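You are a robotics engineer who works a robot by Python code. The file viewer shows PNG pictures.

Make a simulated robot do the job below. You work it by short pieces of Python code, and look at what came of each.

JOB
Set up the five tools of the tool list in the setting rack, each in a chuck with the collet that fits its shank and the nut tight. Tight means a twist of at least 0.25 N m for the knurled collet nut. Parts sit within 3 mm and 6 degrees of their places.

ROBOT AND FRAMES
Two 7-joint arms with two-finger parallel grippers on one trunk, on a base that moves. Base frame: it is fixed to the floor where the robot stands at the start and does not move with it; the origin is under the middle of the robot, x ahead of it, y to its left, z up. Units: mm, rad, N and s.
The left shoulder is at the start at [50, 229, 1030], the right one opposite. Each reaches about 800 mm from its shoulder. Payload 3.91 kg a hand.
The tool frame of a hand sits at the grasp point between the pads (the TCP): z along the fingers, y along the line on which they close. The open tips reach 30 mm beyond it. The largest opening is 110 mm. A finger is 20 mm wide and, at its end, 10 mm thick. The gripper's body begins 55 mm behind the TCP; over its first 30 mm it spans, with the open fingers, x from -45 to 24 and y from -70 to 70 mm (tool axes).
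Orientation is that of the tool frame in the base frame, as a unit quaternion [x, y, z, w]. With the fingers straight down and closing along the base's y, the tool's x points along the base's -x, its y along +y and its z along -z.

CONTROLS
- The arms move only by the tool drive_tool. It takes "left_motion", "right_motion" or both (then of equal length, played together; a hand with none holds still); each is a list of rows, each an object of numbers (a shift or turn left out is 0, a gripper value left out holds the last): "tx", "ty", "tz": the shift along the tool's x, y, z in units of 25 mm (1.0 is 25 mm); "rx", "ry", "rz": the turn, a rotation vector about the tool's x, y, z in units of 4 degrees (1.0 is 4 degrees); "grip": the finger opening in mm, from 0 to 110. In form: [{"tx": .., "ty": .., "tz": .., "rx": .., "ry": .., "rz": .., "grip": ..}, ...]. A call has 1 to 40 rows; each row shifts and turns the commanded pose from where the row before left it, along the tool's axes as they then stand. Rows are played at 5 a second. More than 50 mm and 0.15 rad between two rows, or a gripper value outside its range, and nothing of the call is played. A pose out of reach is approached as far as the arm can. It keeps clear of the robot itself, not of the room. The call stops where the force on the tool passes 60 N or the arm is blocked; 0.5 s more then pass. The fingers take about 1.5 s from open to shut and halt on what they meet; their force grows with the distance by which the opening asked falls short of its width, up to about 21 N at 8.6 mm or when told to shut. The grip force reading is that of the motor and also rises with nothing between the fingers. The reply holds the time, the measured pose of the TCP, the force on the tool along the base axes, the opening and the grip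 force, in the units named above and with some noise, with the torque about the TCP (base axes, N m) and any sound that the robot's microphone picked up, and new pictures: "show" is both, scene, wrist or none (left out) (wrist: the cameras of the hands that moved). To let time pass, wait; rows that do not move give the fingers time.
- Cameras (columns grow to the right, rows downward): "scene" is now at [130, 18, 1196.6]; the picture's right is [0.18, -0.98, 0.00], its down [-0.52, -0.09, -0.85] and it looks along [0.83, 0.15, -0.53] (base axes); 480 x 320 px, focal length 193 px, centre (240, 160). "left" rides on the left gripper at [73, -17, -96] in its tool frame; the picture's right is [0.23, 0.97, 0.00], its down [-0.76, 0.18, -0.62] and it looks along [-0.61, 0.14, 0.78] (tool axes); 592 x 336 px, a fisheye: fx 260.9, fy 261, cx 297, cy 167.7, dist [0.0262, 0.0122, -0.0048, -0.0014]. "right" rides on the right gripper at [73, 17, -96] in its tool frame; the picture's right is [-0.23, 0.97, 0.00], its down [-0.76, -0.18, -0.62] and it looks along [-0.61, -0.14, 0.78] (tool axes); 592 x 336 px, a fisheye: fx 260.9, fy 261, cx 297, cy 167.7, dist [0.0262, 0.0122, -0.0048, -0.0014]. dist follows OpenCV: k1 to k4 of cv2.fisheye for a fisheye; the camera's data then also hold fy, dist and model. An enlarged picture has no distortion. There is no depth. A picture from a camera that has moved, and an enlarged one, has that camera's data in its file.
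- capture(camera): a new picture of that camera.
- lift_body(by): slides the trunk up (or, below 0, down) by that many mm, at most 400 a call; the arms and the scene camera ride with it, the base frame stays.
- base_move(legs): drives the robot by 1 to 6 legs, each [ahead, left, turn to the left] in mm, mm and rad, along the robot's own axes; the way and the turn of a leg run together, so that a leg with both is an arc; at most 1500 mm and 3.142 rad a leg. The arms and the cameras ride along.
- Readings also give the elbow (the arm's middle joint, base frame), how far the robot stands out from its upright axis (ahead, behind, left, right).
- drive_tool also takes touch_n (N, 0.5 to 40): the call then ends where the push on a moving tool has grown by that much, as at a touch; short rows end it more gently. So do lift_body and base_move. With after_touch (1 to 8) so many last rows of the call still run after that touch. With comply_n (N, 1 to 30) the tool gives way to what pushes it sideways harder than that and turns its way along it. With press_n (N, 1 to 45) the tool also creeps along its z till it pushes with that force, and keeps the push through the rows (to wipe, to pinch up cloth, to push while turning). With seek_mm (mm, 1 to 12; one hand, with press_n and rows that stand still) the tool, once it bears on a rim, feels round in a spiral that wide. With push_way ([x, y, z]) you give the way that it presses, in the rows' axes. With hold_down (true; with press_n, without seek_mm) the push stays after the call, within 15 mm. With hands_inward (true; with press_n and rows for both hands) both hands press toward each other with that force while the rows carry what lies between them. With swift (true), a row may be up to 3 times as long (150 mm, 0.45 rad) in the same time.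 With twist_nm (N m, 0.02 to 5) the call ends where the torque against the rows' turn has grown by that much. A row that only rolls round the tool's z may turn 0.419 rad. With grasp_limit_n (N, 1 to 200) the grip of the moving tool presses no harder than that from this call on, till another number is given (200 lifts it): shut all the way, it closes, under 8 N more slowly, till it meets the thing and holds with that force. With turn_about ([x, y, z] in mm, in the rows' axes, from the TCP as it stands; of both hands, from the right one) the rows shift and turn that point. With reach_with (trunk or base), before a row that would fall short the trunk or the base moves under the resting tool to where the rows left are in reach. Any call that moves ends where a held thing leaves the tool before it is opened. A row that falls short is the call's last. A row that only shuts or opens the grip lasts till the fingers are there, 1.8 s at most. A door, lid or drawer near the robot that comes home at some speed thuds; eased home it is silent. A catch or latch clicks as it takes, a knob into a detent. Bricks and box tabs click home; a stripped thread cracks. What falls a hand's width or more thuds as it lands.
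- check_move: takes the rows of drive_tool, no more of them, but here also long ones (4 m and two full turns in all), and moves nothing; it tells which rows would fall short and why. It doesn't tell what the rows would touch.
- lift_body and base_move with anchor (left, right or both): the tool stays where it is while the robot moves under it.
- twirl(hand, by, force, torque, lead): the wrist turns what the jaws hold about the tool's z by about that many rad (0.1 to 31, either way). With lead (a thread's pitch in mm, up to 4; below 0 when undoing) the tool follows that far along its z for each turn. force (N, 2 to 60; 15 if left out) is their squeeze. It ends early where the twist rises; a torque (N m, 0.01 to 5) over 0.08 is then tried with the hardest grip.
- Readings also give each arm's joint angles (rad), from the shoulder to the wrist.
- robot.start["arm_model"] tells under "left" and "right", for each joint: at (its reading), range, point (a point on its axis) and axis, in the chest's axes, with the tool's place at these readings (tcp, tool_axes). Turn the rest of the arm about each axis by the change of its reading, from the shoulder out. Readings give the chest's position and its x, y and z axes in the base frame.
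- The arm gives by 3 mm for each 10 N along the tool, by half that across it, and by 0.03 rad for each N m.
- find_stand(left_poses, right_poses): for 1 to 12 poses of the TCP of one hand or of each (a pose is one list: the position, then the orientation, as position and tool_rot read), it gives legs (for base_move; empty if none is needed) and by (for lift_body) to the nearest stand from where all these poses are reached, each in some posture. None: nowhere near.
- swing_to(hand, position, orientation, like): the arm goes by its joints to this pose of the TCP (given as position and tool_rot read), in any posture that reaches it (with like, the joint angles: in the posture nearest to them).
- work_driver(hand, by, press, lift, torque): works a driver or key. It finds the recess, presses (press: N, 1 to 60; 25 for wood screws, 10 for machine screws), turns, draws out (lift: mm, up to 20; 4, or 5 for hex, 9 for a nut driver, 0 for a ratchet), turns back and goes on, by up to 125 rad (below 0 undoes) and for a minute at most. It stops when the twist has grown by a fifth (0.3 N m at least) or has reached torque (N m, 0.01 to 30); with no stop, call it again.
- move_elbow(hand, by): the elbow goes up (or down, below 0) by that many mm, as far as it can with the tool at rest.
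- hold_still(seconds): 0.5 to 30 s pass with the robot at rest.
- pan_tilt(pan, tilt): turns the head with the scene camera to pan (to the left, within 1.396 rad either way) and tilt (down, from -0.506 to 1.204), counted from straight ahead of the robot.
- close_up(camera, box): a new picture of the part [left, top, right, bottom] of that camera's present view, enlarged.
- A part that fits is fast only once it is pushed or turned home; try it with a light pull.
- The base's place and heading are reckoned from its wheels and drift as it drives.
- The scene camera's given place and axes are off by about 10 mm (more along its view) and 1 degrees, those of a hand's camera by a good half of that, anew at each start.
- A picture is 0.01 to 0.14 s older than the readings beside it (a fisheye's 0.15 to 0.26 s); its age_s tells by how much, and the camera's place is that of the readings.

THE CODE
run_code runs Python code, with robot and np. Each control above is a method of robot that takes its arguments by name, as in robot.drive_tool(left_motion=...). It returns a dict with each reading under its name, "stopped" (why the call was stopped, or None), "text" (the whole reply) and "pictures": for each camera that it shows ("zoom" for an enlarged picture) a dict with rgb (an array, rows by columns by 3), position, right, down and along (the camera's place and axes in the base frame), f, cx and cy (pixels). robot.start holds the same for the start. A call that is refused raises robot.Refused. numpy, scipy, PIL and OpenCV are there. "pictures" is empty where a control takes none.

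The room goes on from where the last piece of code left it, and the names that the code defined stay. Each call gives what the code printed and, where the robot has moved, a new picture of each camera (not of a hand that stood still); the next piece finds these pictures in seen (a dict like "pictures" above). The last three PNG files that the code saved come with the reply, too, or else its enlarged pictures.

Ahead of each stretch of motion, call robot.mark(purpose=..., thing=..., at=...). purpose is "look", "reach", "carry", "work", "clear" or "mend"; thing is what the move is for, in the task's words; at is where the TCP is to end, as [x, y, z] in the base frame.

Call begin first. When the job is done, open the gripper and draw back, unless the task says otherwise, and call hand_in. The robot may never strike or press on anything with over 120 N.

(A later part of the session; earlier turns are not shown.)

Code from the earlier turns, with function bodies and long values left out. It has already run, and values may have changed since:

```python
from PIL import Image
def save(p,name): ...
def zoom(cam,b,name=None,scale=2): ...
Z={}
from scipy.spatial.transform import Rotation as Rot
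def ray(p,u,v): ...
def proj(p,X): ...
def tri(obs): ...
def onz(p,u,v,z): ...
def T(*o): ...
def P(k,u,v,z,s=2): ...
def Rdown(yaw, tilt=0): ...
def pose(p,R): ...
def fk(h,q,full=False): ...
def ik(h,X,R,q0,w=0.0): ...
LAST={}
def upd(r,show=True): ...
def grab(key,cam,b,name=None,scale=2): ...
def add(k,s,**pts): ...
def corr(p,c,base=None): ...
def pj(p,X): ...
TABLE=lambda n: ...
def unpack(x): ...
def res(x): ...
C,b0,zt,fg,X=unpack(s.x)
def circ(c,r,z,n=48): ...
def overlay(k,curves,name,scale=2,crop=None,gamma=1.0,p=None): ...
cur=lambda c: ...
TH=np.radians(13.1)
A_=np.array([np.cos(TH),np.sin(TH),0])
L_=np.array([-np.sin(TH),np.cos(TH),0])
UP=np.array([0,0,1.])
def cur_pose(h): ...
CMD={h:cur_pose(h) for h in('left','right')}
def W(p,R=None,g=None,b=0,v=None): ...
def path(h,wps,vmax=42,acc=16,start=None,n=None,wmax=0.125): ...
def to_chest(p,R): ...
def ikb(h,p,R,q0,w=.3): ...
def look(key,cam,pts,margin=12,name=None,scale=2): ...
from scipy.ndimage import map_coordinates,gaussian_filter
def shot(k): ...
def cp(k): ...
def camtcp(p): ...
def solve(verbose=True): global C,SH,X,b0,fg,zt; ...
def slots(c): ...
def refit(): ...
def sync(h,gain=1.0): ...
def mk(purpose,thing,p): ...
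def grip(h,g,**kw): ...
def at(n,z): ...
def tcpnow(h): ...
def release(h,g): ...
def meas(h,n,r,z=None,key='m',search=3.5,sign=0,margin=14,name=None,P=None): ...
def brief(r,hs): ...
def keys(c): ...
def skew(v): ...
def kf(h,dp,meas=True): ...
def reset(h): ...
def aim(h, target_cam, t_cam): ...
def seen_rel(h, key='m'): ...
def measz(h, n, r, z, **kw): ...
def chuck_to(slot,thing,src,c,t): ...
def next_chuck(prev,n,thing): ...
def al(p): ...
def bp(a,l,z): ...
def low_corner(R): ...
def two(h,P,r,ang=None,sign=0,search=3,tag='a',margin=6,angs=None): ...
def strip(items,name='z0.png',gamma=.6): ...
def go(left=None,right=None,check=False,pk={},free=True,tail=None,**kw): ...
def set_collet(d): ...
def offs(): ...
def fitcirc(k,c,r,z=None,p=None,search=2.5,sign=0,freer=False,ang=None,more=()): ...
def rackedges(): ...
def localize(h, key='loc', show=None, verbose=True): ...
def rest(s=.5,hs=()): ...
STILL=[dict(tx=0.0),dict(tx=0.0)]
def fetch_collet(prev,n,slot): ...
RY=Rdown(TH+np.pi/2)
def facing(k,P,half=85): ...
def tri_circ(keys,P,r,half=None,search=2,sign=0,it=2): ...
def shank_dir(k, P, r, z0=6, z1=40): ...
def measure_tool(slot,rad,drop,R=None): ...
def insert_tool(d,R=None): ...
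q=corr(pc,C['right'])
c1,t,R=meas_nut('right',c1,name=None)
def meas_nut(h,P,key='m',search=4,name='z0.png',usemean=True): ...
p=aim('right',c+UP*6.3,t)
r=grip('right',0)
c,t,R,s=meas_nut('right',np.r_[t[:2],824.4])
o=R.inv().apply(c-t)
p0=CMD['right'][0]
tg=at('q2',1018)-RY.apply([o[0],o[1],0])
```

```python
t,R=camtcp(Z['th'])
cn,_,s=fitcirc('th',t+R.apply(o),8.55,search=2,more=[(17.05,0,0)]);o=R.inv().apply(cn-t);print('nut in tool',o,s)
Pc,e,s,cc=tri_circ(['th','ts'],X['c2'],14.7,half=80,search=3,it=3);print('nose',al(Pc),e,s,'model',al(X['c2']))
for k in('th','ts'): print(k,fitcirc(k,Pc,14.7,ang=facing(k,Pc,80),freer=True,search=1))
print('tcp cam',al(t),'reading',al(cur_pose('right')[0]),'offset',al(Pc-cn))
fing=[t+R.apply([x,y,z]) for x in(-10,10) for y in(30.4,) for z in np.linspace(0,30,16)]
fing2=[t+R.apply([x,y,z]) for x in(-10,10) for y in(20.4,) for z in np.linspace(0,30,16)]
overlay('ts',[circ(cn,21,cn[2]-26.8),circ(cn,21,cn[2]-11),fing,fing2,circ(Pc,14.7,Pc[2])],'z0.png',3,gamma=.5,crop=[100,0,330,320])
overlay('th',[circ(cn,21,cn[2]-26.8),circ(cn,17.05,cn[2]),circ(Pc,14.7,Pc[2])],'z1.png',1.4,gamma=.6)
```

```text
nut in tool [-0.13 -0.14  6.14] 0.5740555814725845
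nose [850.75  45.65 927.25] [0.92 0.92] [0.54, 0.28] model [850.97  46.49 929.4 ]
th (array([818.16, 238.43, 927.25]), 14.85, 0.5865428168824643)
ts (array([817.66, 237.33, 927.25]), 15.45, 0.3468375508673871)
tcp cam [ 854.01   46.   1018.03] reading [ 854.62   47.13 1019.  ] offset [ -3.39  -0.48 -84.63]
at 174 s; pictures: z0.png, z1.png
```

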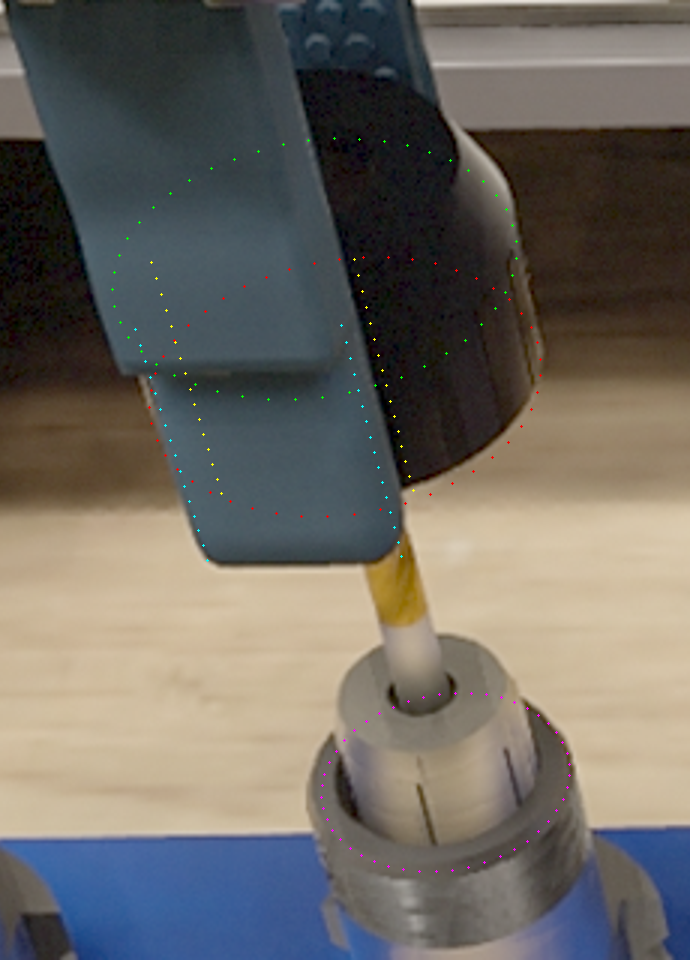

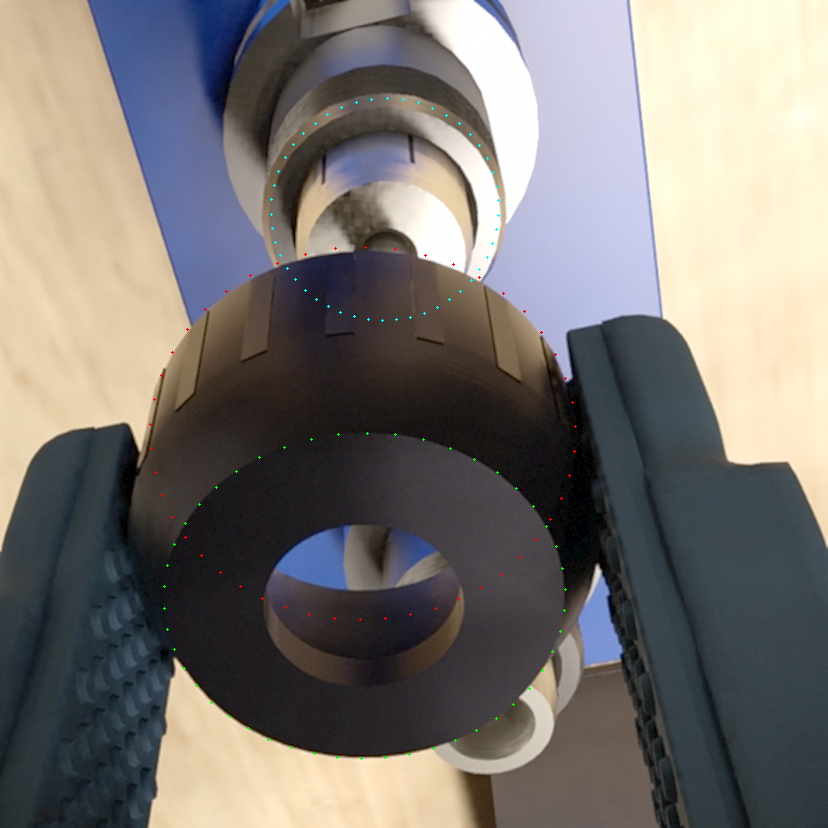

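```python
NOSE=[(12.1,0,0),(15.95,-1.6,0)]
def nose(keys,P,half=80,search=3):
    for i in range(3):
        cs=[fitcirc(k,P,14.9,search=search if i==0 else 1.0,ang=facing(k,P,half),more=NOSE) for k in keys]
        if len(keys)>1: Pn,e=tri([(cp(k),*pj(cp(k),c[0])) for k,c in zip(keys,cs)])
        else: Pn,e=cs[0][0],0
        if i==0: print('  at fixed z',[al(c[0]) for c in cs])
        P=Pn
    print('nose',al(P),e,[round(c[2],2) for c in cs]);return P,[c[0] for c in cs]
Pc,cc=nose(['th','ts'],X['c2'])
print('collet',[al(v) if i==0 else v for i,v in enumerate(tri_circ(['th','ts'],X['q2'],9.8,half=80,search=3,it=3)[:3])])
print('offset',al(Pc-cn))
strip([(k,[circ(c_,14.9,c_[2]),circ(c_,12.1,c_[2]),circ(c_,15.95,c_[2]-1.6)]) for k,c_ in zip(['th','ts'],cc)])
```

```text
at fixed z [array([850.9 ,  46.15, 929.4 ]), array([850.31,  46.29, 929.4 ])]
nose [850.97  46.42 928.67] [0.05 0.05] [0.51, 0.3]
collet [array([850.82,  45.68, 941.98]), array([0.09, 0.09]), [0.45, 0.28]]
offset [ -3.17   0.3  -83.21]
at 174 s; pictures: z0.png
```

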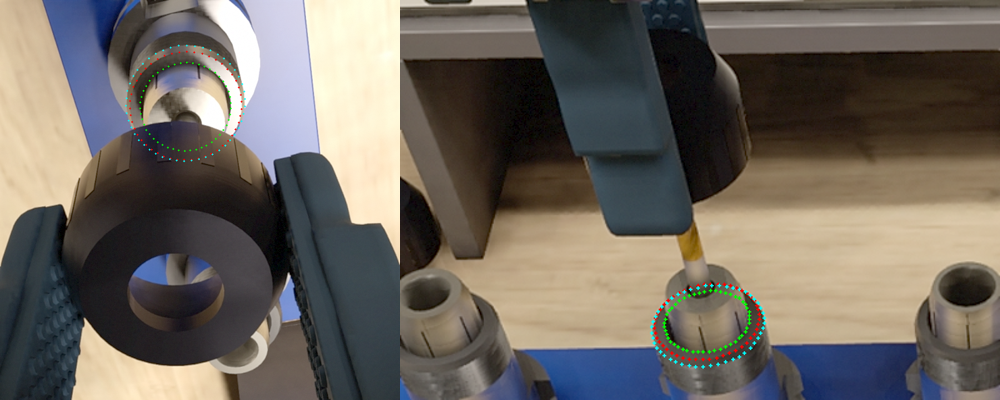

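```python
d=Pc-cn;z0=cur_pose('right')[0][2];zn=z0+d[2]+26.3   # TCP height with the nut's rim level with the nose
tg=aim('right',np.r_[d[:2],0],np.zeros(3))
go(right=[W(np.r_[tg[:2],1006],RY,b=5,v=12),W(np.r_[tg[:2],zn+8],RY,v=16)])
r=go(right=[W(np.r_[tg[:2],zn-16],RY,v=3)],touch_n=4,free=False)
print('overlap',zn-r['right_position'][2]);print(r['text'])
look('ts','scene',[X['q2']+UP*45,X['q2']+L_*25,X['q2']-L_*25-A_*16-UP*40],3,'z2.png',2);
```

```text
r [817.  238.1 970.4] err [-0.16 -0.42  0.31] rot [-0.16 -0.02  0.22] F [0.9, 0.2, -1.3] T [-0.01, -0.04, 0.02] gap 40.9 21.0 t 175.1
r [817.6 238.7 963.2] err [ 0.44  0.18 17.11] rot [-0.16 -0.02  0.22] F [0.7, -0.1, 0.5] T [0.01, 0.0, -0.02] gap 40.9 20.7 t 176.5
    ["stopped in row 5 (right hand): the force on the tool changed by as much as was asked; the commanded pose now lies on the row's line, as far along as the tool got"]
overlap -1.113289575921499
clock: 176.5
left_position: [853.0, 527.9, 987.6]
left_tool_rot: [0.878, -0.333, 0.32, 0.123]
left_force: [1.0, -0.7, -0.6]
left_ft_torque: [0.02, 0.04, 0.0]
left_finger_gap: 53.7
left_gripper_force: 0.0
left_joint angles: [1.333, 1.176, -1.293, 1.349, -1.145, 1.126, -0.887]
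left_elbow: [465.2, 573.1, 1125.9]
right_position: [817.6, 238.7, 963.2]
right_tool_rot: [0.784, -0.62, 0.001, 0.001]
right_force: [0.7, -0.1, 0.5]
right_ft_torque: [0.01, 0.0, -0.02]
right_finger_gap: 40.9
right_gripper_force: 20.7
right_joint angles: [1.585, -0.105, -1.585, 1.178, 1.59, -1.564, -0.311]
right_elbow: [770.9, -59.7, 1153.2]
right joints allow a turn about the tool's z of: [3.316, -2.618]
trunk travel left (down, up): [-371.0, 132.0]
robot x, y, heading: [389.0, 43.6, 0.21]
stands out: [602.0, 295.0, 568.0, 295.0]
chest position: [387.8, 41.5, 1149.7]
chest axes: [[0.9786, 0.2059, 0.0], [-0.2059, 0.9786, 0.0], [0.0, 0.0, 1.0]]
head pan, tilt: [0.002, 0.949]
stops so far: 1
stopped in row 5 (right hand): the force on the tool changed by as much as was asked; the commanded pose now lies on the row's line, as far along as the tool got
at 177 s; pictures: scene, right, z2.png
```

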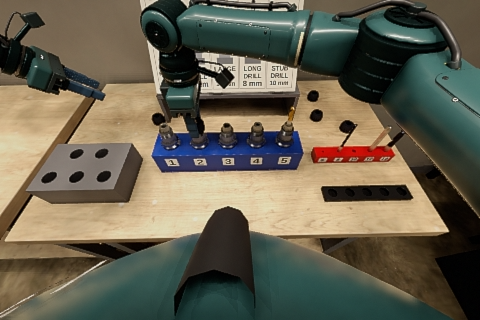

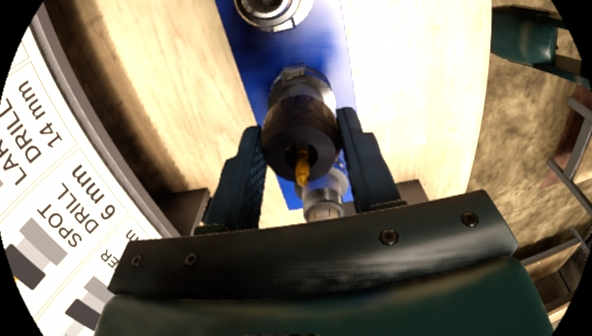

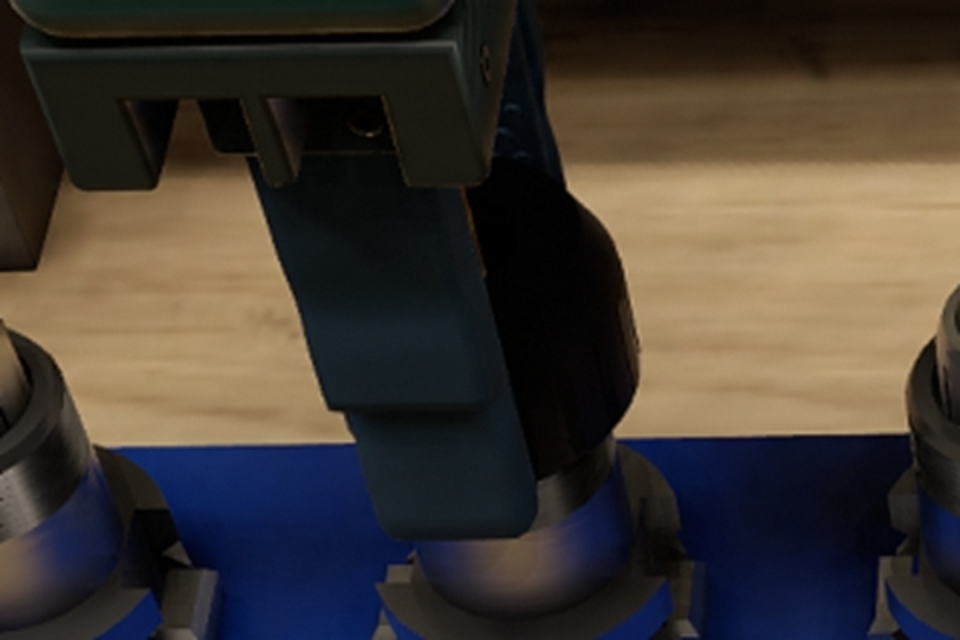

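```python
mk('work','the collet nut of the spot drill',cur_pose('right')[0]-UP*3)
r=upd(robot.twirl(hand='right',by=12.6,lead=1.5),False);reset('right');brief(r,['right']);print({k:v for k,v in r.items() if not k.startswith(('left','right_','text','pictures','chest','head','robot','stands','trunk'))},r['right_joint angles'])
def nut_pose(h,slot,zguess,name='z0.png'):
    P=at(slot,zguess)
    look('th',h,[P+d*24 for d in(A_,-A_,L_,-L_)]+[P-UP*45+d*22 for d in(A_,-A_,L_,-L_)],4)
    look('ts','scene',[P+UP*28,P+L_*28,P-L_*28-A_*16-UP*50],3)
    out=[]
    for k in('th','ts'):
        c,_,s=fitcirc(k,P,8.55,search=6,more=[(17.05,0,0)]);o_,d_=ray(cp(k),*pj(cp(k),c));dd=d_[:2]/np.linalg.norm(d_[:2])
        lam=((X[slot][:2]-o_[:2])@dd)/(d_[:2]@dd);Q=o_+lam*d_
        print(k,'score',round(s,2),'top z if on axis',round(Q[2],2),'side',round(float(np.cross(np.r_[dd,0],Q-X[slot])[2]),2));out.append((k,c,Q[2],s))
    if name: strip([(k,[circ(c,8.55,c[2]),circ(c,17.05,c[2])]) for k,c,_,_ in out],name,gamma=.45)
    return out
nut_pose('right','c2',953);
```

```text
r [818.6 239.5 959.8] err [0. 0. 0.] rot [0. 0. 0.] F [-0.1, 0.4, 0.6] T [-0.07, 0.01, 0.03] gap 62.4 0.1 t 225.0
    ['fingers rolled: 12.601', 'strokes: 6']
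{'stopped': None, 'clock': 225.0, 'stops so far': 1, 'fingers rolled': 12.601, 'strokes': 6} [1.122, -0.258, -0.915, 1.168, 0.798, -2.009, 3.004]
th score 0.24 top z if on axis 952.85 side -0.15
ts score 0.22 top z if on axis 947.99 side 0.4
at 225 s; pictures: scene, right, z0.png
```

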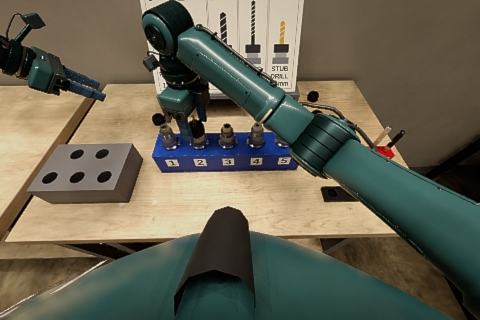

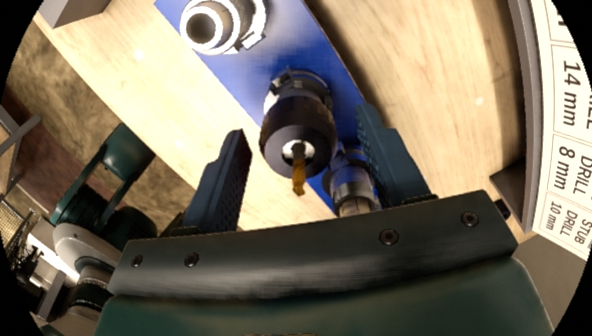

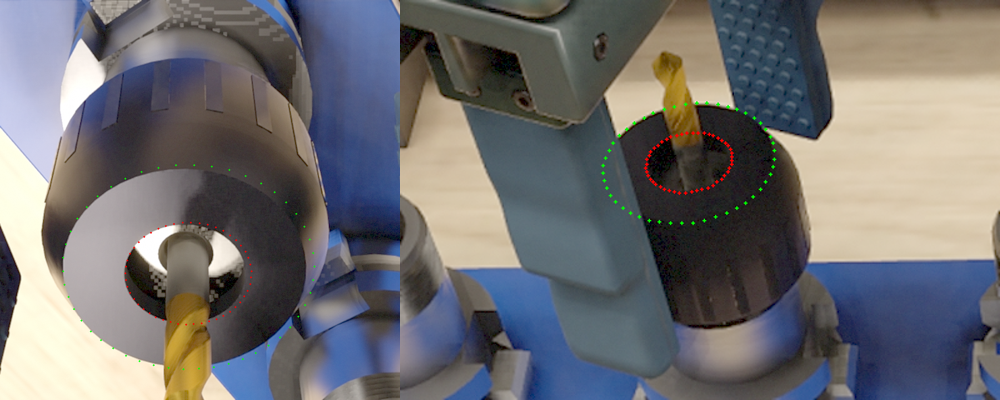

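```python
print(LAST['right_elbow'],al(np.array(LAST['right_elbow'])))
out=nut_pose('right','c2',948)
Pn,e=tri([(cp(k),*pj(cp(k),c)) for k,c,_,_ in out]);t,R=camtcp(Z['th']);print(al(Pn),e,R.inv().apply(Pn-t),al(t),al(cur_pose('right')[0]))
def yaw(R): x=R.apply([-1,0,0]);return np.degrees(np.arctan2(x[1],x[0])-TH)
print(yaw(cur_pose('right')[1]),cur_pose('right')[1].apply([0,0,1]))
```

```text
[729.1, -25.9, 1036.8] [ 704.26 -190.48 1036.8 ]
th score 0.3 top z if on axis 952.84 side -0.6
ts score 0.28 top z if on axis 948.07 side 0.24
[849.17  45.69 950.13] [0.52 0.52] [-0.8  -2.08  9.86] [851.45  45.75 959.98] [851.58  47.73 959.8 ]
-110.64170092819826 [-0. -0. -1.]
at 225 s; pictures: z0.png
```

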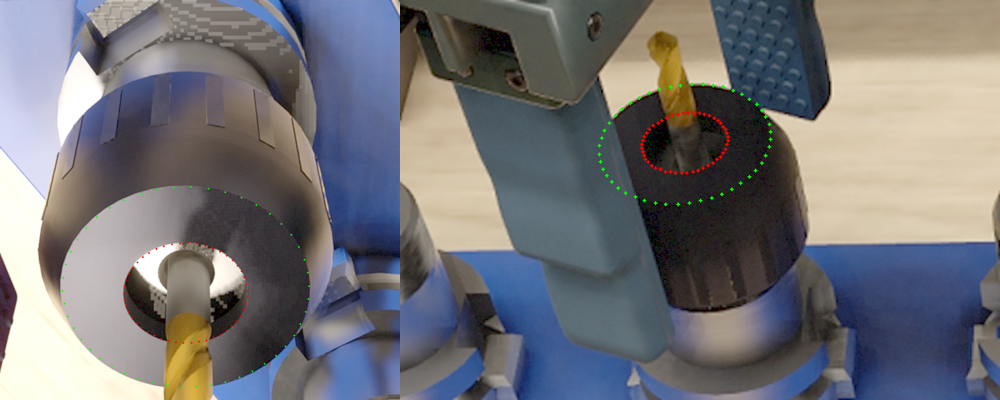

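```python
def roll_rows(ang,step=.41):
    n=max(1,int(np.ceil(abs(ang)/step)));return [dict(rz=float(np.degrees(ang/n)/4)) for _ in range(n)]
def shift_row(h,d,**k):
    v=CMD[h][1].inv().apply(d)/25;return dict(tx=float(v[0]),ty=float(v[1]),tz=float(v[2]),**k)
def rows_call(h,rows,**kw):
    r=upd(robot.drive_tool(**{h+'_motion':rows},**kw),False);p,R=CMD[h];R0=R
    for row in rows:
        p=p+R.apply(25*np.array([row.get(a,0) for a in('tx','ty','tz')]));R=R*Rot.from_rotvec(np.radians(4)*np.array([row.get(a,0) for a in('rx','ry','rz')]))
    if r['stopped']:
        Rm=cur_pose(h)[1];R=R*Rot.from_rotvec([0,0,(R.inv()*Rm).as_rotvec()[2]])
        if "row's line" not in r['stopped']: p,R=cur_pose(h)
    CMD[h]=(p,R);brief(r,[h]);print('    yaw',round(yaw(cur_pose(h)[1]),1),'q',r[h+'_joint angles'],'elbow',al(np.array(r[h+'_elbow'])));return r
def back_and_grip(h,to_yaw,d=np.zeros(3),limit=None,opening=50):
    back=-np.radians((to_yaw-yaw(CMD[h][1]))%360)
    rows=([dict(grip=opening)] if LAST[h+'_finger_gap']<45 else [])+([shift_row(h,d,grip=opening)] if np.linalg.norm(d)>.05 else [])+roll_rows(back)+[dict(grip=0)]
    return rows_call(h,rows,**({'grasp_limit_n':limit} if limit else {}))
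d=R.apply([-.8,-2.0,0])-UP*4
r=back_and_grip('right',150,d,limit=9)
r=rows_call('right',roll_rows(np.radians(210),.3),twist_nm=.12)
```

```text
r [814.7 238.8 955.3] err [-1.81 -0.17 -0.51] rot [ 0.19 -0.15 -0.35] F [0.2, 2.0, 0.1] T [0.05, 0.03, 0.0] gap 41.7 8.3 t 228.9
    yaw 149.7 q [1.449, -0.108, -1.431, 1.192, 1.401, -1.665, -1.349] elbow [ 738.6  -233.48 1120.2 ]
r [816.7 237.6 954.7] err [ 0.19 -1.37 -1.11] rot [ 0.12 -0.4   0.13] F [3.7, 0.8, -0.6] T [0.07, -0.08, 0.02] gap 41.7 8.3 t 231.9
    yaw -59.9 q [1.346, -0.131, -1.269, 1.19, 1.23, -1.784, 2.274] elbow [ 730.81 -225.51 1088.7 ]
at 232 s; pictures: scene, right
```

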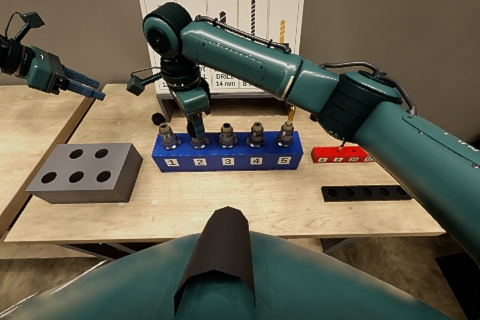

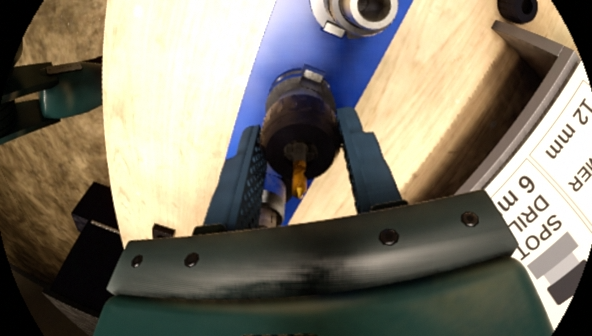

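```python
def recentre(h): F=np.array(LAST[h+'_force']);return np.r_[np.clip(F[:2]*.17,-1.2,1.2),0]
def run_down(h,hi,lo,maxn=4,tw=.1):
    tot=0
    for i in range(maxn):
        back_and_grip(h,hi,recentre(h)-UP*1.5*(hi-lo)/360,limit=9)
        y0=yaw(cur_pose(h)[1]);r=rows_call(h,roll_rows(np.radians(hi-lo),.3),twist_nm=tw);tot+=(y0-yaw(cur_pose(h)[1]))%360
        if r['stopped']: break
    print('turned',tot);return r
r=run_down('right',150,-60)
look('ts','scene',[X['c2']+UP*50,X['c2']+L_*28,X['c2']-L_*28-A_*16-UP*40],3,'z0.png');
```

```text
r [815.9 237.4 953.7] err [-1.24 -1.7  -1.24] rot [-0.18 -0.33 -0.12] F [0.6, 0.5, -1.0] T [0.03, 0.01, -0.04] gap 41.7 7.8 t 235.7
    yaw 149.9 q [1.477, -0.11, -1.459, 1.183, 1.438, -1.651, -1.353] elbow [ 739.49 -230.1  1125.  ]
r [817.2 238.7 953.4] err [ 0.06 -0.4  -1.54] rot [-0.28 -0.47 -0.38] F [2.4, -0.7, -0.5] T [0.01, -0.06, 0.05] gap 41.7 7.5 t 238.7
    yaw -60.4 q [1.333, -0.138, -1.265, 1.185, 1.213, -1.789, 2.279] elbow [ 732.54 -222.01 1086.3 ]
r [816.6 238.6 954.7] err [-0.95 -0.39  0.64] rot [-0.03 -0.12 -0.24] F [0.7, 0.3, -0.3] T [-0.04, -0.01, -0.06] gap 41.7 8.2 t 242.5
    yaw 149.8 q [1.454, -0.11, -1.442, 1.183, 1.41, -1.658, -1.358] elbow [ 736.63 -231.79 1121.6 ]
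r [816.6 238.2 954.3] err [0. 0. 0.] rot [0. 0. 0.] F [-0.8, -0.3, -0.3] T [0.01, -0.01, -0.08] gap 41.7 8.7 t 244.7
    ['stopped in row 9 (right hand): the torque grew by the amount asked; the commanded pose is now the measured one']
    yaw 30.0 q [1.368, -0.124, -1.326, 1.185, 1.279, -1.74, 0.714] elbow [ 734.66 -227.02 1100.6 ]
turned 330.05712938441286
at 245 s; pictures: scene, right, z0.png
```

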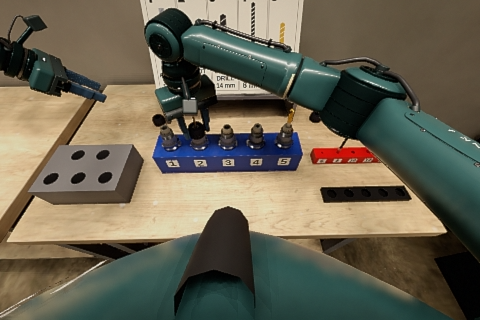

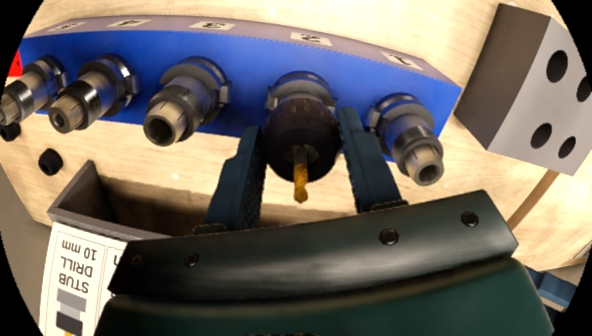

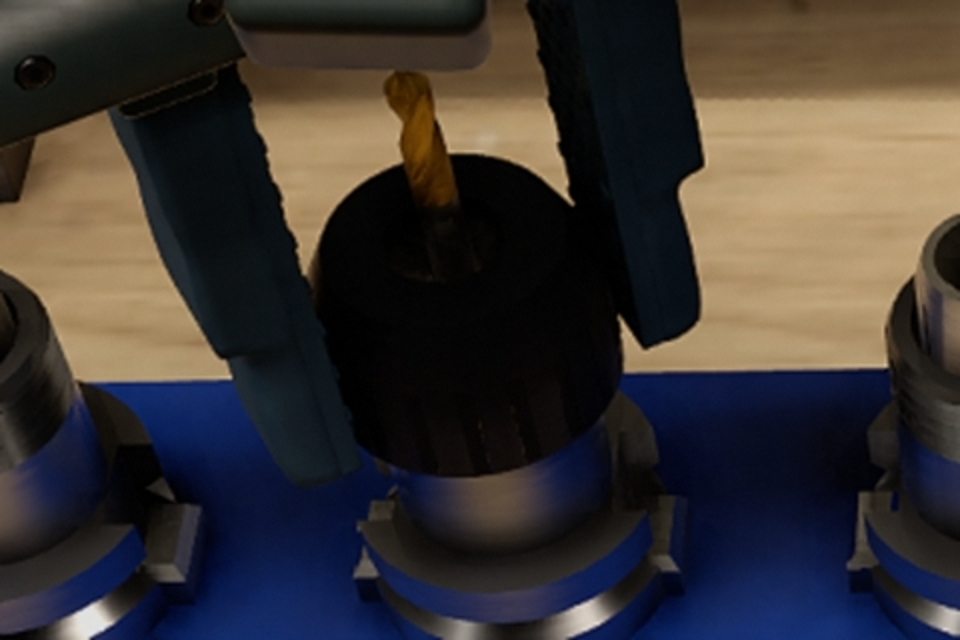

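```python
rows_call('right',[dict(grip=0)]+STILL+STILL,grasp_limit_n=200)
r=rows_call('right',roll_rows(np.radians(80),.06),twist_nm=.35)
r=rest(.5,['right'])
```

```text
r [816.8 238.3 954.3] err [0.2 0.1 0. ] rot [-0.04  0.11  0.  ] F [-2.2, -0.7, 0.5] T [-0.01, 0.03, -0.05] gap 41.0 20.5 t 245.9
    yaw 30.0 q [1.368, -0.124, -1.325, 1.182, 1.281, -1.74, 0.712] elbow [ 734.66 -227.02 1100.6 ]
r [816.8 238.7 954.3] err [0. 0. 0.] rot [0. 0. 0.] F [-0.6, -1.2, 1.2] T [0.11, -0.03, -0.05] gap 40.3 17.8 t 254.1
    ['stopped in row 19 (right hand): the torque grew by the amount asked; the commanded pose is now the measured one']
    yaw -27.8 q [1.314, -0.141, -1.246, 1.183, 1.187, -1.796, 1.703] elbow [ 728.01 -223.42 1083.6 ]
r [816.8 238.7 954.3] err [0. 0. 0.] rot [0. 0. 0.] F [0.4, -1.0, 0.4] T [0.07, 0.03, 0.01] gap 40.3 18.3 t 254.7
at 255 s; pictures: scene, right
```

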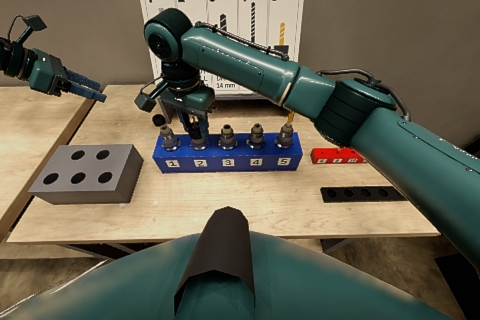

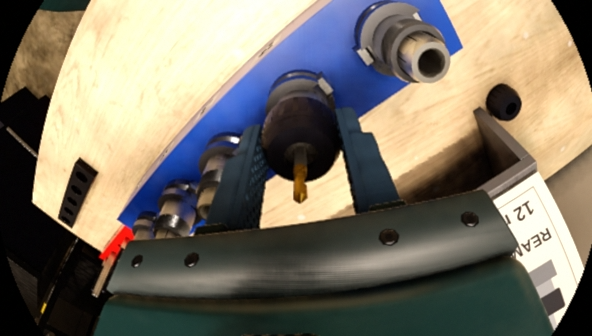

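```python
def unroll(k,P,r,z0,z1,angs):
    p=cp(k);g=Z[k]['rgb'].astype(float).mean(2);zs=np.linspace(z0,z1,12)
    Q=np.stack([P[0]+r*np.cos(angs)[None]+0*zs[:,None],P[1]+r*np.sin(angs)[None]+0*zs[:,None],zs[:,None]+0*angs[None]],-1);d=(Q-p['position'])@np.array([p['right'],p['down'],p['along']]).T
    return map_coordinates(g,[p['cy']+p['f']*d[...,1]/d[...,2],p['cx']+p['f']*d[...,0]/d[...,2]],order=1).mean(0)
def snap(name,h='right'):
    t,R=tcpnow(h);look('g',h,[t+R.apply([x,y,z]) for x in(-20,22) for y in(-28,28) for z in(6,45)],2);return Image.fromarray((255*(Z['g']['rgb']/255.)**.5).astype('uint8'))
a=snap('a')
r=rows_call('right',roll_rows(np.radians(6),.04)+STILL+STILL[:1])
b=snap('b');o_=Image.new('RGB',(1184,592));o_.paste(a,(0,0));o_.paste(b,(592,0));o_.save('z0.png')
```

```text
r [816.9 238.8 954.3] err [0.1 0.1 0. ] rot [-0.25 -0.08  0.42] F [0.8, -0.6, -0.8] T [0.0, -0.03, 0.28] gap 40.3 17.7 t 255.9
    yaw -33.4 q [1.307, -0.143, -1.236, 1.183, 1.175, -1.803, 1.796] elbow [ 728.45 -219.31 1082.8 ]
at 256 s; pictures: scene, right, z0.png
```

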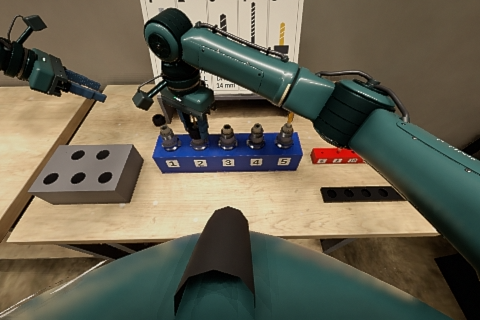

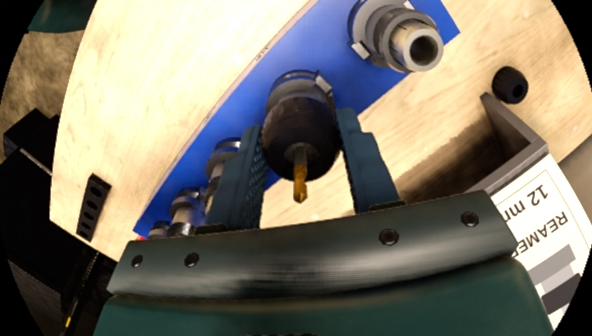

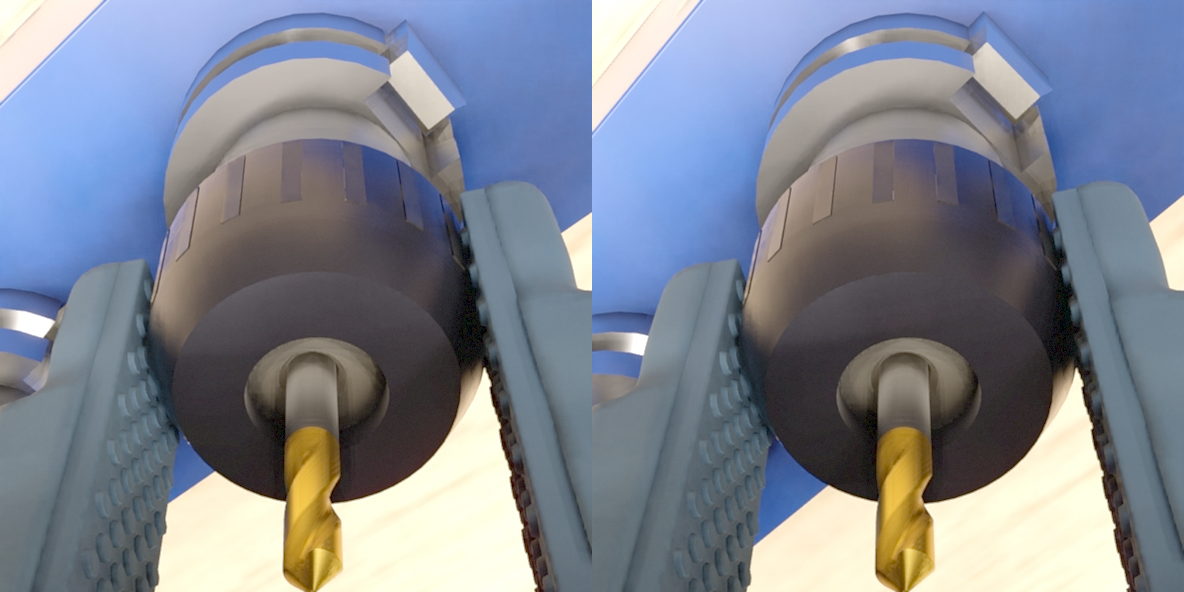

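```python
r=rows_call('right',roll_rows(np.radians(20),.07)+STILL+STILL[:1])
c_=snap('c');o_=Image.new('RGB',(1184,592));o_.paste(b,(0,0));o_.paste(c_,(592,0));o_.save('z0.png')
```

```text
r [817.  238.9 954.3] err [0.2 0.2 0. ] rot [-0.25  0.06  0.93] F [-0.1, 0.3, -0.3] T [-0.02, -0.01, 0.36] gap 40.3 18.1 t 257.6
    yaw -52.9 q [1.328, -0.14, -1.26, 1.182, 1.208, -1.787, 2.147] elbow [ 729.29 -223.2  1088.6 ]
at 258 s; pictures: scene, right, z0.png
```

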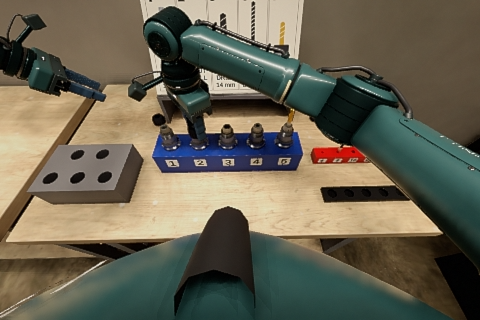

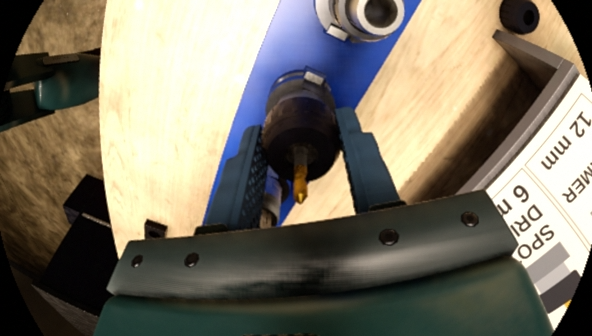

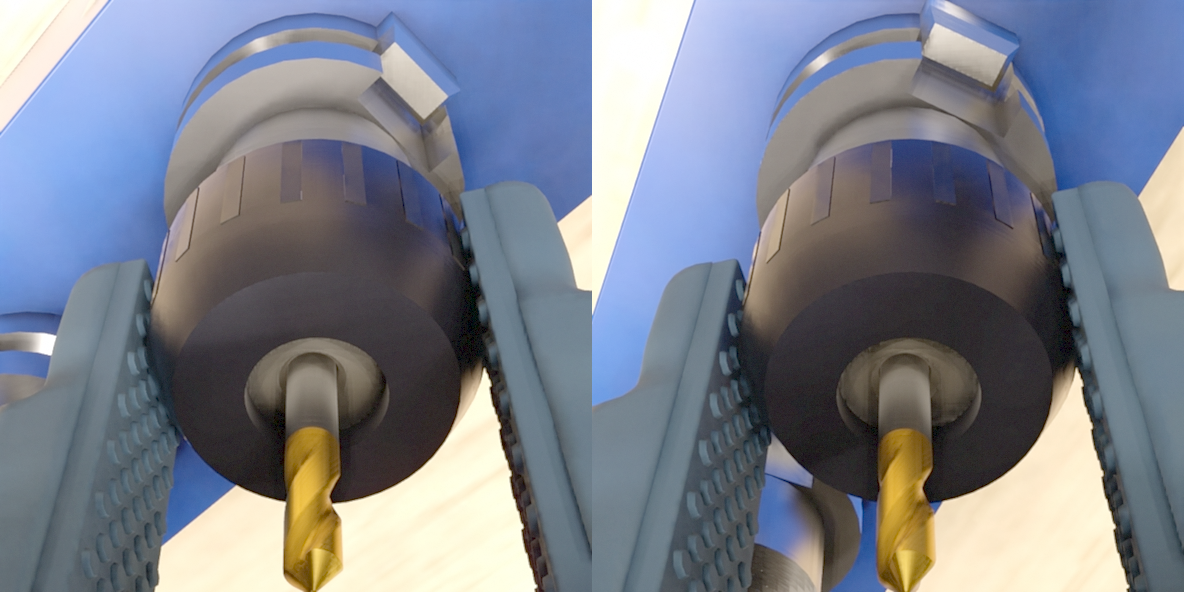

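```python
p0,R0=CMD['right']
mk('clear','the collet nut of the spot drill',p0+UP*70);release('right',54)
mk('reach','the collet nut behind the red block',at('nR3',831))
go(right=[W(p0+UP*62,R0,b=1,g=56),W(p0+UP*100,R0,b=30),W(bp(860,-200,1060),Rdown(TH+np.radians(45)),b=60),W(at('nR3',1010),RY,b=50),W(at('nR3',864),RY)],tail=STILL)
c,t,R,s=meas_nut('right',X['nR3'])
look('sh','scene',[X['c5']+UP*65,X['h5'],X['h1']+L_*30],10,'z1.png',2);
```

```text
r [817.1 238.8 954.4] err [0.3 0.1 0.1] rot [-0.18 -0.09 -0.05] F [-0.1, -0.3, -0.1] T [0.01, -0.01, -0.02] gap 54.2 0.0 t 258.6
r [1041.2 -188.4  862.4] err [ 0.28 -0.97 -1.6 ] rot [-0.   -0.    0.22] F [-0.6, 0.8, 0.5] T [0.02, -0.02, 0.02] gap 56.4 0.1 t 264.7
nut d [-2.8   1.22  0.  ] score 0.26 in tool [-1.7   1.17 38.  ]
at 265 s; pictures: scene, right, z0.png, z1.png
```

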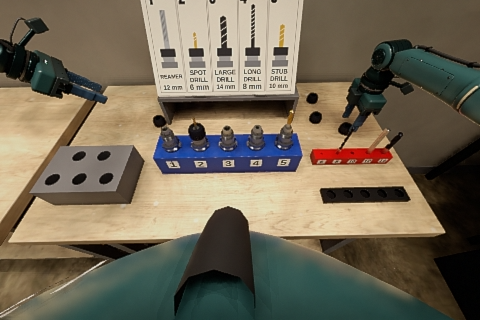

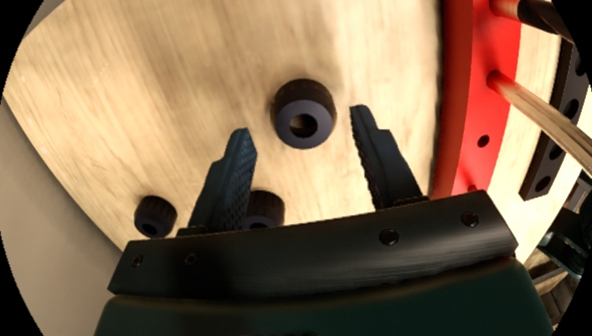

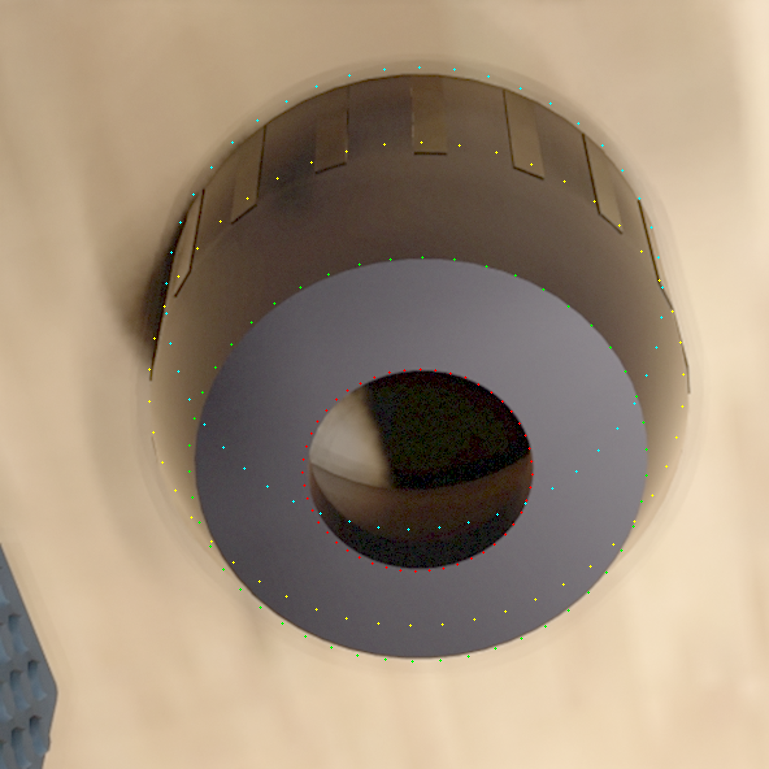

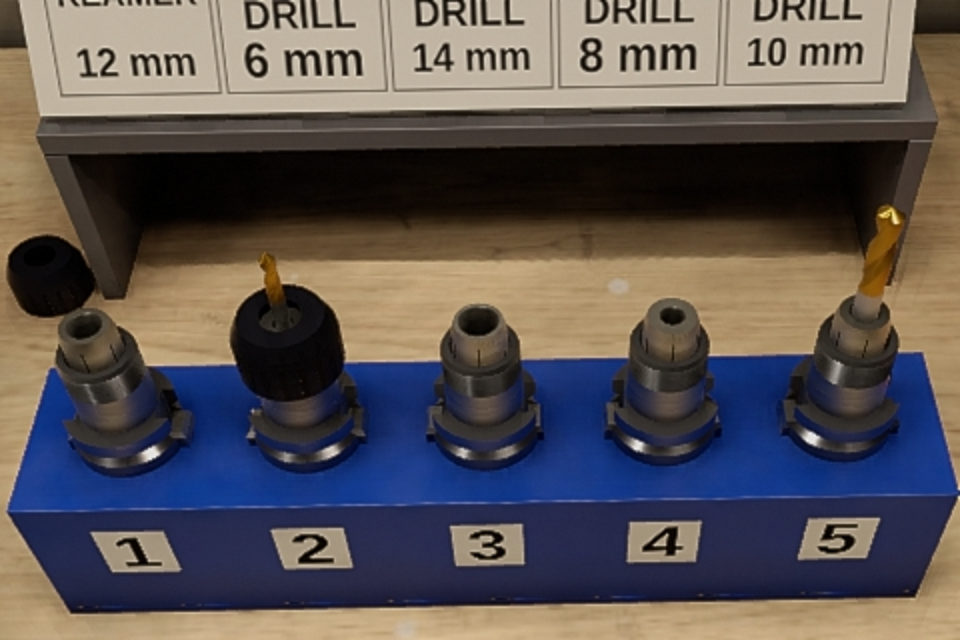

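```python
def nut_z(slot,zguess,name=None):
    P=at(slot,zguess);look('nz','scene',[P+UP*20,P+L_*28,P-L_*28-A_*16-UP*50],3)
    c,_,s=fitcirc('nz',P,8.55,search=6,more=[(17.05,0,0)]);o_,d_=ray(cp('nz'),*pj(cp('nz'),c));dd=d_[:2]/np.linalg.norm(d_[:2])
    Q=o_+((X[slot][:2]-o_[:2])@dd)/(d_[:2]@dd)*d_;print(slot,'nut top',round(Q[2],2),'side',round(float(np.cross(np.r_[dd,0],Q-X[slot])[2]),2),'score',round(s,2))
    if name: overlay('nz',[circ(c,8.55,c[2]),circ(c,17.05,c[2]),circ(Q,21,Q[2]-26)],name,2,gamma=.45)
    return Q[2]
nut_z('c2',946,'z1.png')
def take_nut(c,t,thing,R0):
    p=aim('right',c+UP*6.3,t);mk('reach',thing,p)
    go(right=[W(p,R0,v=14)],grasp_limit_n=200)
    r=grip('right',0);assert 39<r['right_finger_gap']<44
    t,R=tcpnow('right');c,t,R,s=meas_nut('right',np.r_[t[:2],824.4],name=None);assert s>.15
    return R.inv().apply(c-t)
def over_nose(slot,o,h='right'):
    P=X[slot];t,R=tcpnow(h)
    look('th',h,[t+A_*24,t-A_*24,t+L_*24,t-L_*24]+[P+d*20-UP*5 for d in(A_,-A_,L_,-L_)],3)
    look('ts','scene',[P+UP*30,P+L_*25,P-L_*25-A_*16-UP*20],3)
    t,R=camtcp(Z['th']);cn,_,s=fitcirc('th',t+R.apply(o),8.55,search=2,more=[(17.05,0,0)])
    Pc,cc=nose(['th','ts'],P);print('nut in tool',R.inv().apply(cn-t),round(s,2),'offset',al(Pc-cn))
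    strip([('th',[circ(cc[0],14.9,cc[0][2]),circ(cn,17.05,cn[2]),circ(cn,21,cn[2]-26)]),('ts',[circ(cc[1],14.9,cc[1][2]),circ(cc[1],12.1,cc[1][2])])])
    return Pc-cn
o=take_nut(c+R.apply([-.5,0,0]),t,'the collet nut behind the red block',RY)
p0=CMD['right'][0];tg=at('c5',1034)-RY.apply([o[0],o[1],0])
mk('carry','the collet nut for the stub drill',np.r_[tg[:2],958])
go(right=[W(np.r_[p0[:2],1050],RY,b=80),W(np.r_[tg[:2],1052],RY,b=14),W(tg,RY)],tail=STILL)
d=over_nose('c5',o)
```

```text
c2 nut top 945.77 side -0.03 score 0.42
r [1041.3 -187.4  831.5] err [ 1.7  -1.24  0.55] rot [-0.   -0.    0.22] F [0.2, -0.1, 0.3] T [0.02, 0.01, 0.0] gap 56.4 0.1 t 265.7
r [1041.3 -187.3  831.6] err [ 0.96 -0.8   0.38] rot [0.03 0.02 0.16] F [-0.6, 0.7, -0.2] T [-0.03, 0.0, -0.01] gap 41.1 20.5 t 266.8
nut d [0.28 1.63 0.  ] score 0.7 in tool [-1.62 -0.27  7.58]
r [ 867.    17.3 1034.1] err [-3.06  0.08  0.1 ] rot [-0.16 -0.02  0.14] F [-0.5, 0.3, -0.4] T [-0.01, -0.03, 0.03] gap 41.1 20.9 t 270.1
  at fixed z [array([ 849.56, -179.82,  929.4 ]), array([ 851.6 , -178.34,  929.4 ])]
nose [ 850.29 -178.94  929.75] [1.12 1.12] [0.29, 0.27]
nut in tool [-1.64 -0.23  7.58] 0.5 offset [  0.95  -1.6  -96.33]
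at 270 s; pictures: scene, right, z1.png, z0.png
```

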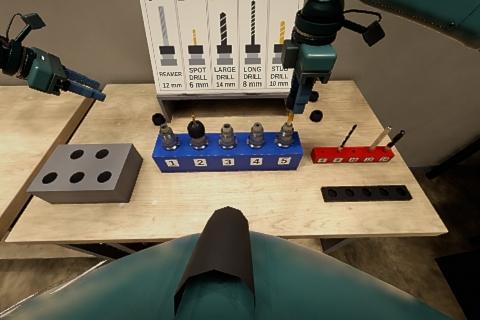

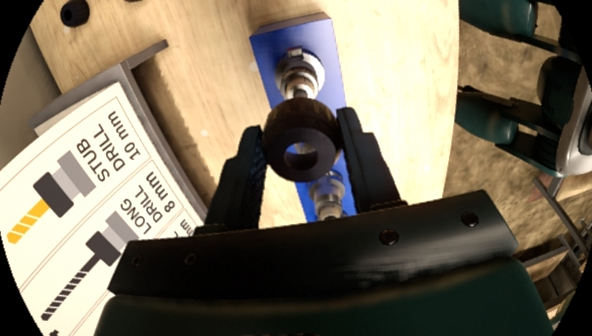

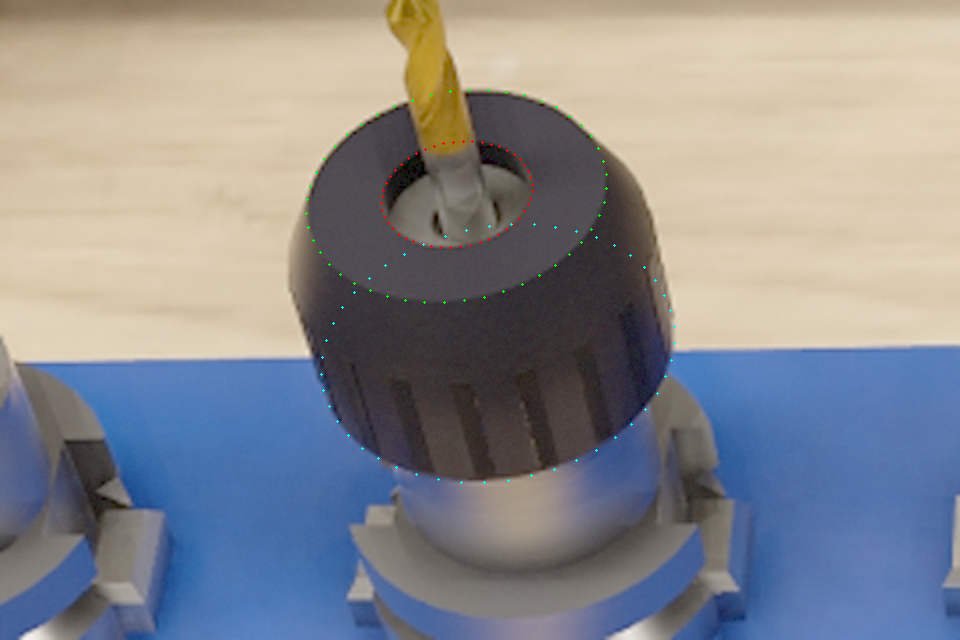

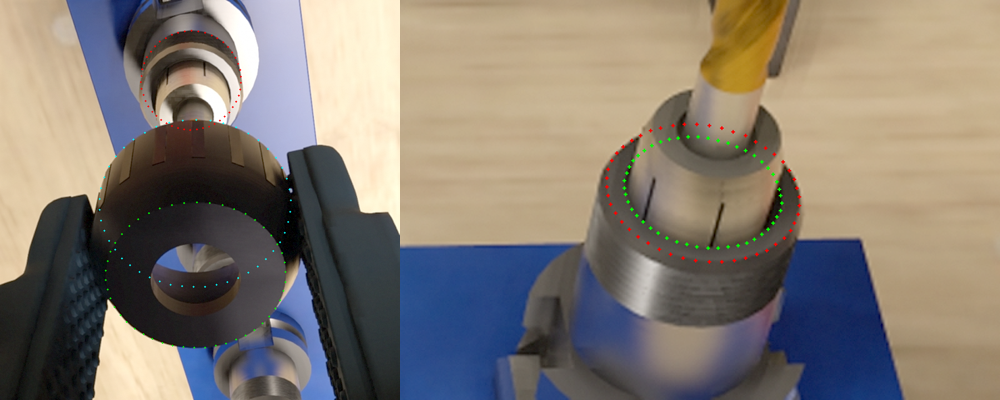

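```python
def over_nose(slot,o,h='right',gam=.6):
    P=X[slot];t,R=tcpnow(h)
    look('tn',h,[t+R.apply(o)+d*24 for d in(A_,-A_,L_,-L_)]+[t+R.apply(o)-UP*26+d*22 for d in(A_,-A_,L_,-L_)],2)
    look('th',h,[P+d*22+UP*z for d in(A_,-A_,L_,-L_) for z in(-12,12)],2)
    look('ts','scene',[P+UP*30,P+L_*25,P-L_*25-A_*16-UP*20],3)
    t,R=camtcp(Z['tn']);cn,_,s=fitcirc('tn',t+R.apply(o),8.55,search=2,more=[(17.05,0,0)])
    Pq,e,sq,cq=tri_circ(['th','ts'],P+UP*12.6,9.8,half=80,search=3,it=3);print('collet',al(Pq),e,sq)
    Pc,cc=nose(['th','ts'],Pq-UP*13,search=1.3);print('nut in tool',R.inv().apply(cn-t),round(s,2),'offset',al(Pc-cn))
    strip([(k,[circ(c_,14.9,c_[2]),circ(c_,12.1,c_[2]),circ(q_,9.8,q_[2])]) for k,c_,q_ in zip(['th','ts'],cc,cq)]+[('tn',[circ(cn,17.05,cn[2]),circ(cn,21,cn[2]-26)])],gamma=gam)
    return Pc-cn
d=over_nose('c5',o)
```

```text
collet [ 849.38 -179.86  942.47] [0.2 0.2] [0.41, 0.12]
  at fixed z [array([ 849.6 , -180.01,  929.47]), array([ 848.72, -178.27,  929.47])]
nose [ 849.96 -179.06  927.57] [0.49 0.49] [0.25, 0.14]
nut in tool [-1.68 -0.24  7.58] 0.61 offset [  0.62  -1.76 -98.5 ]
at 270 s; pictures: z0.png
```

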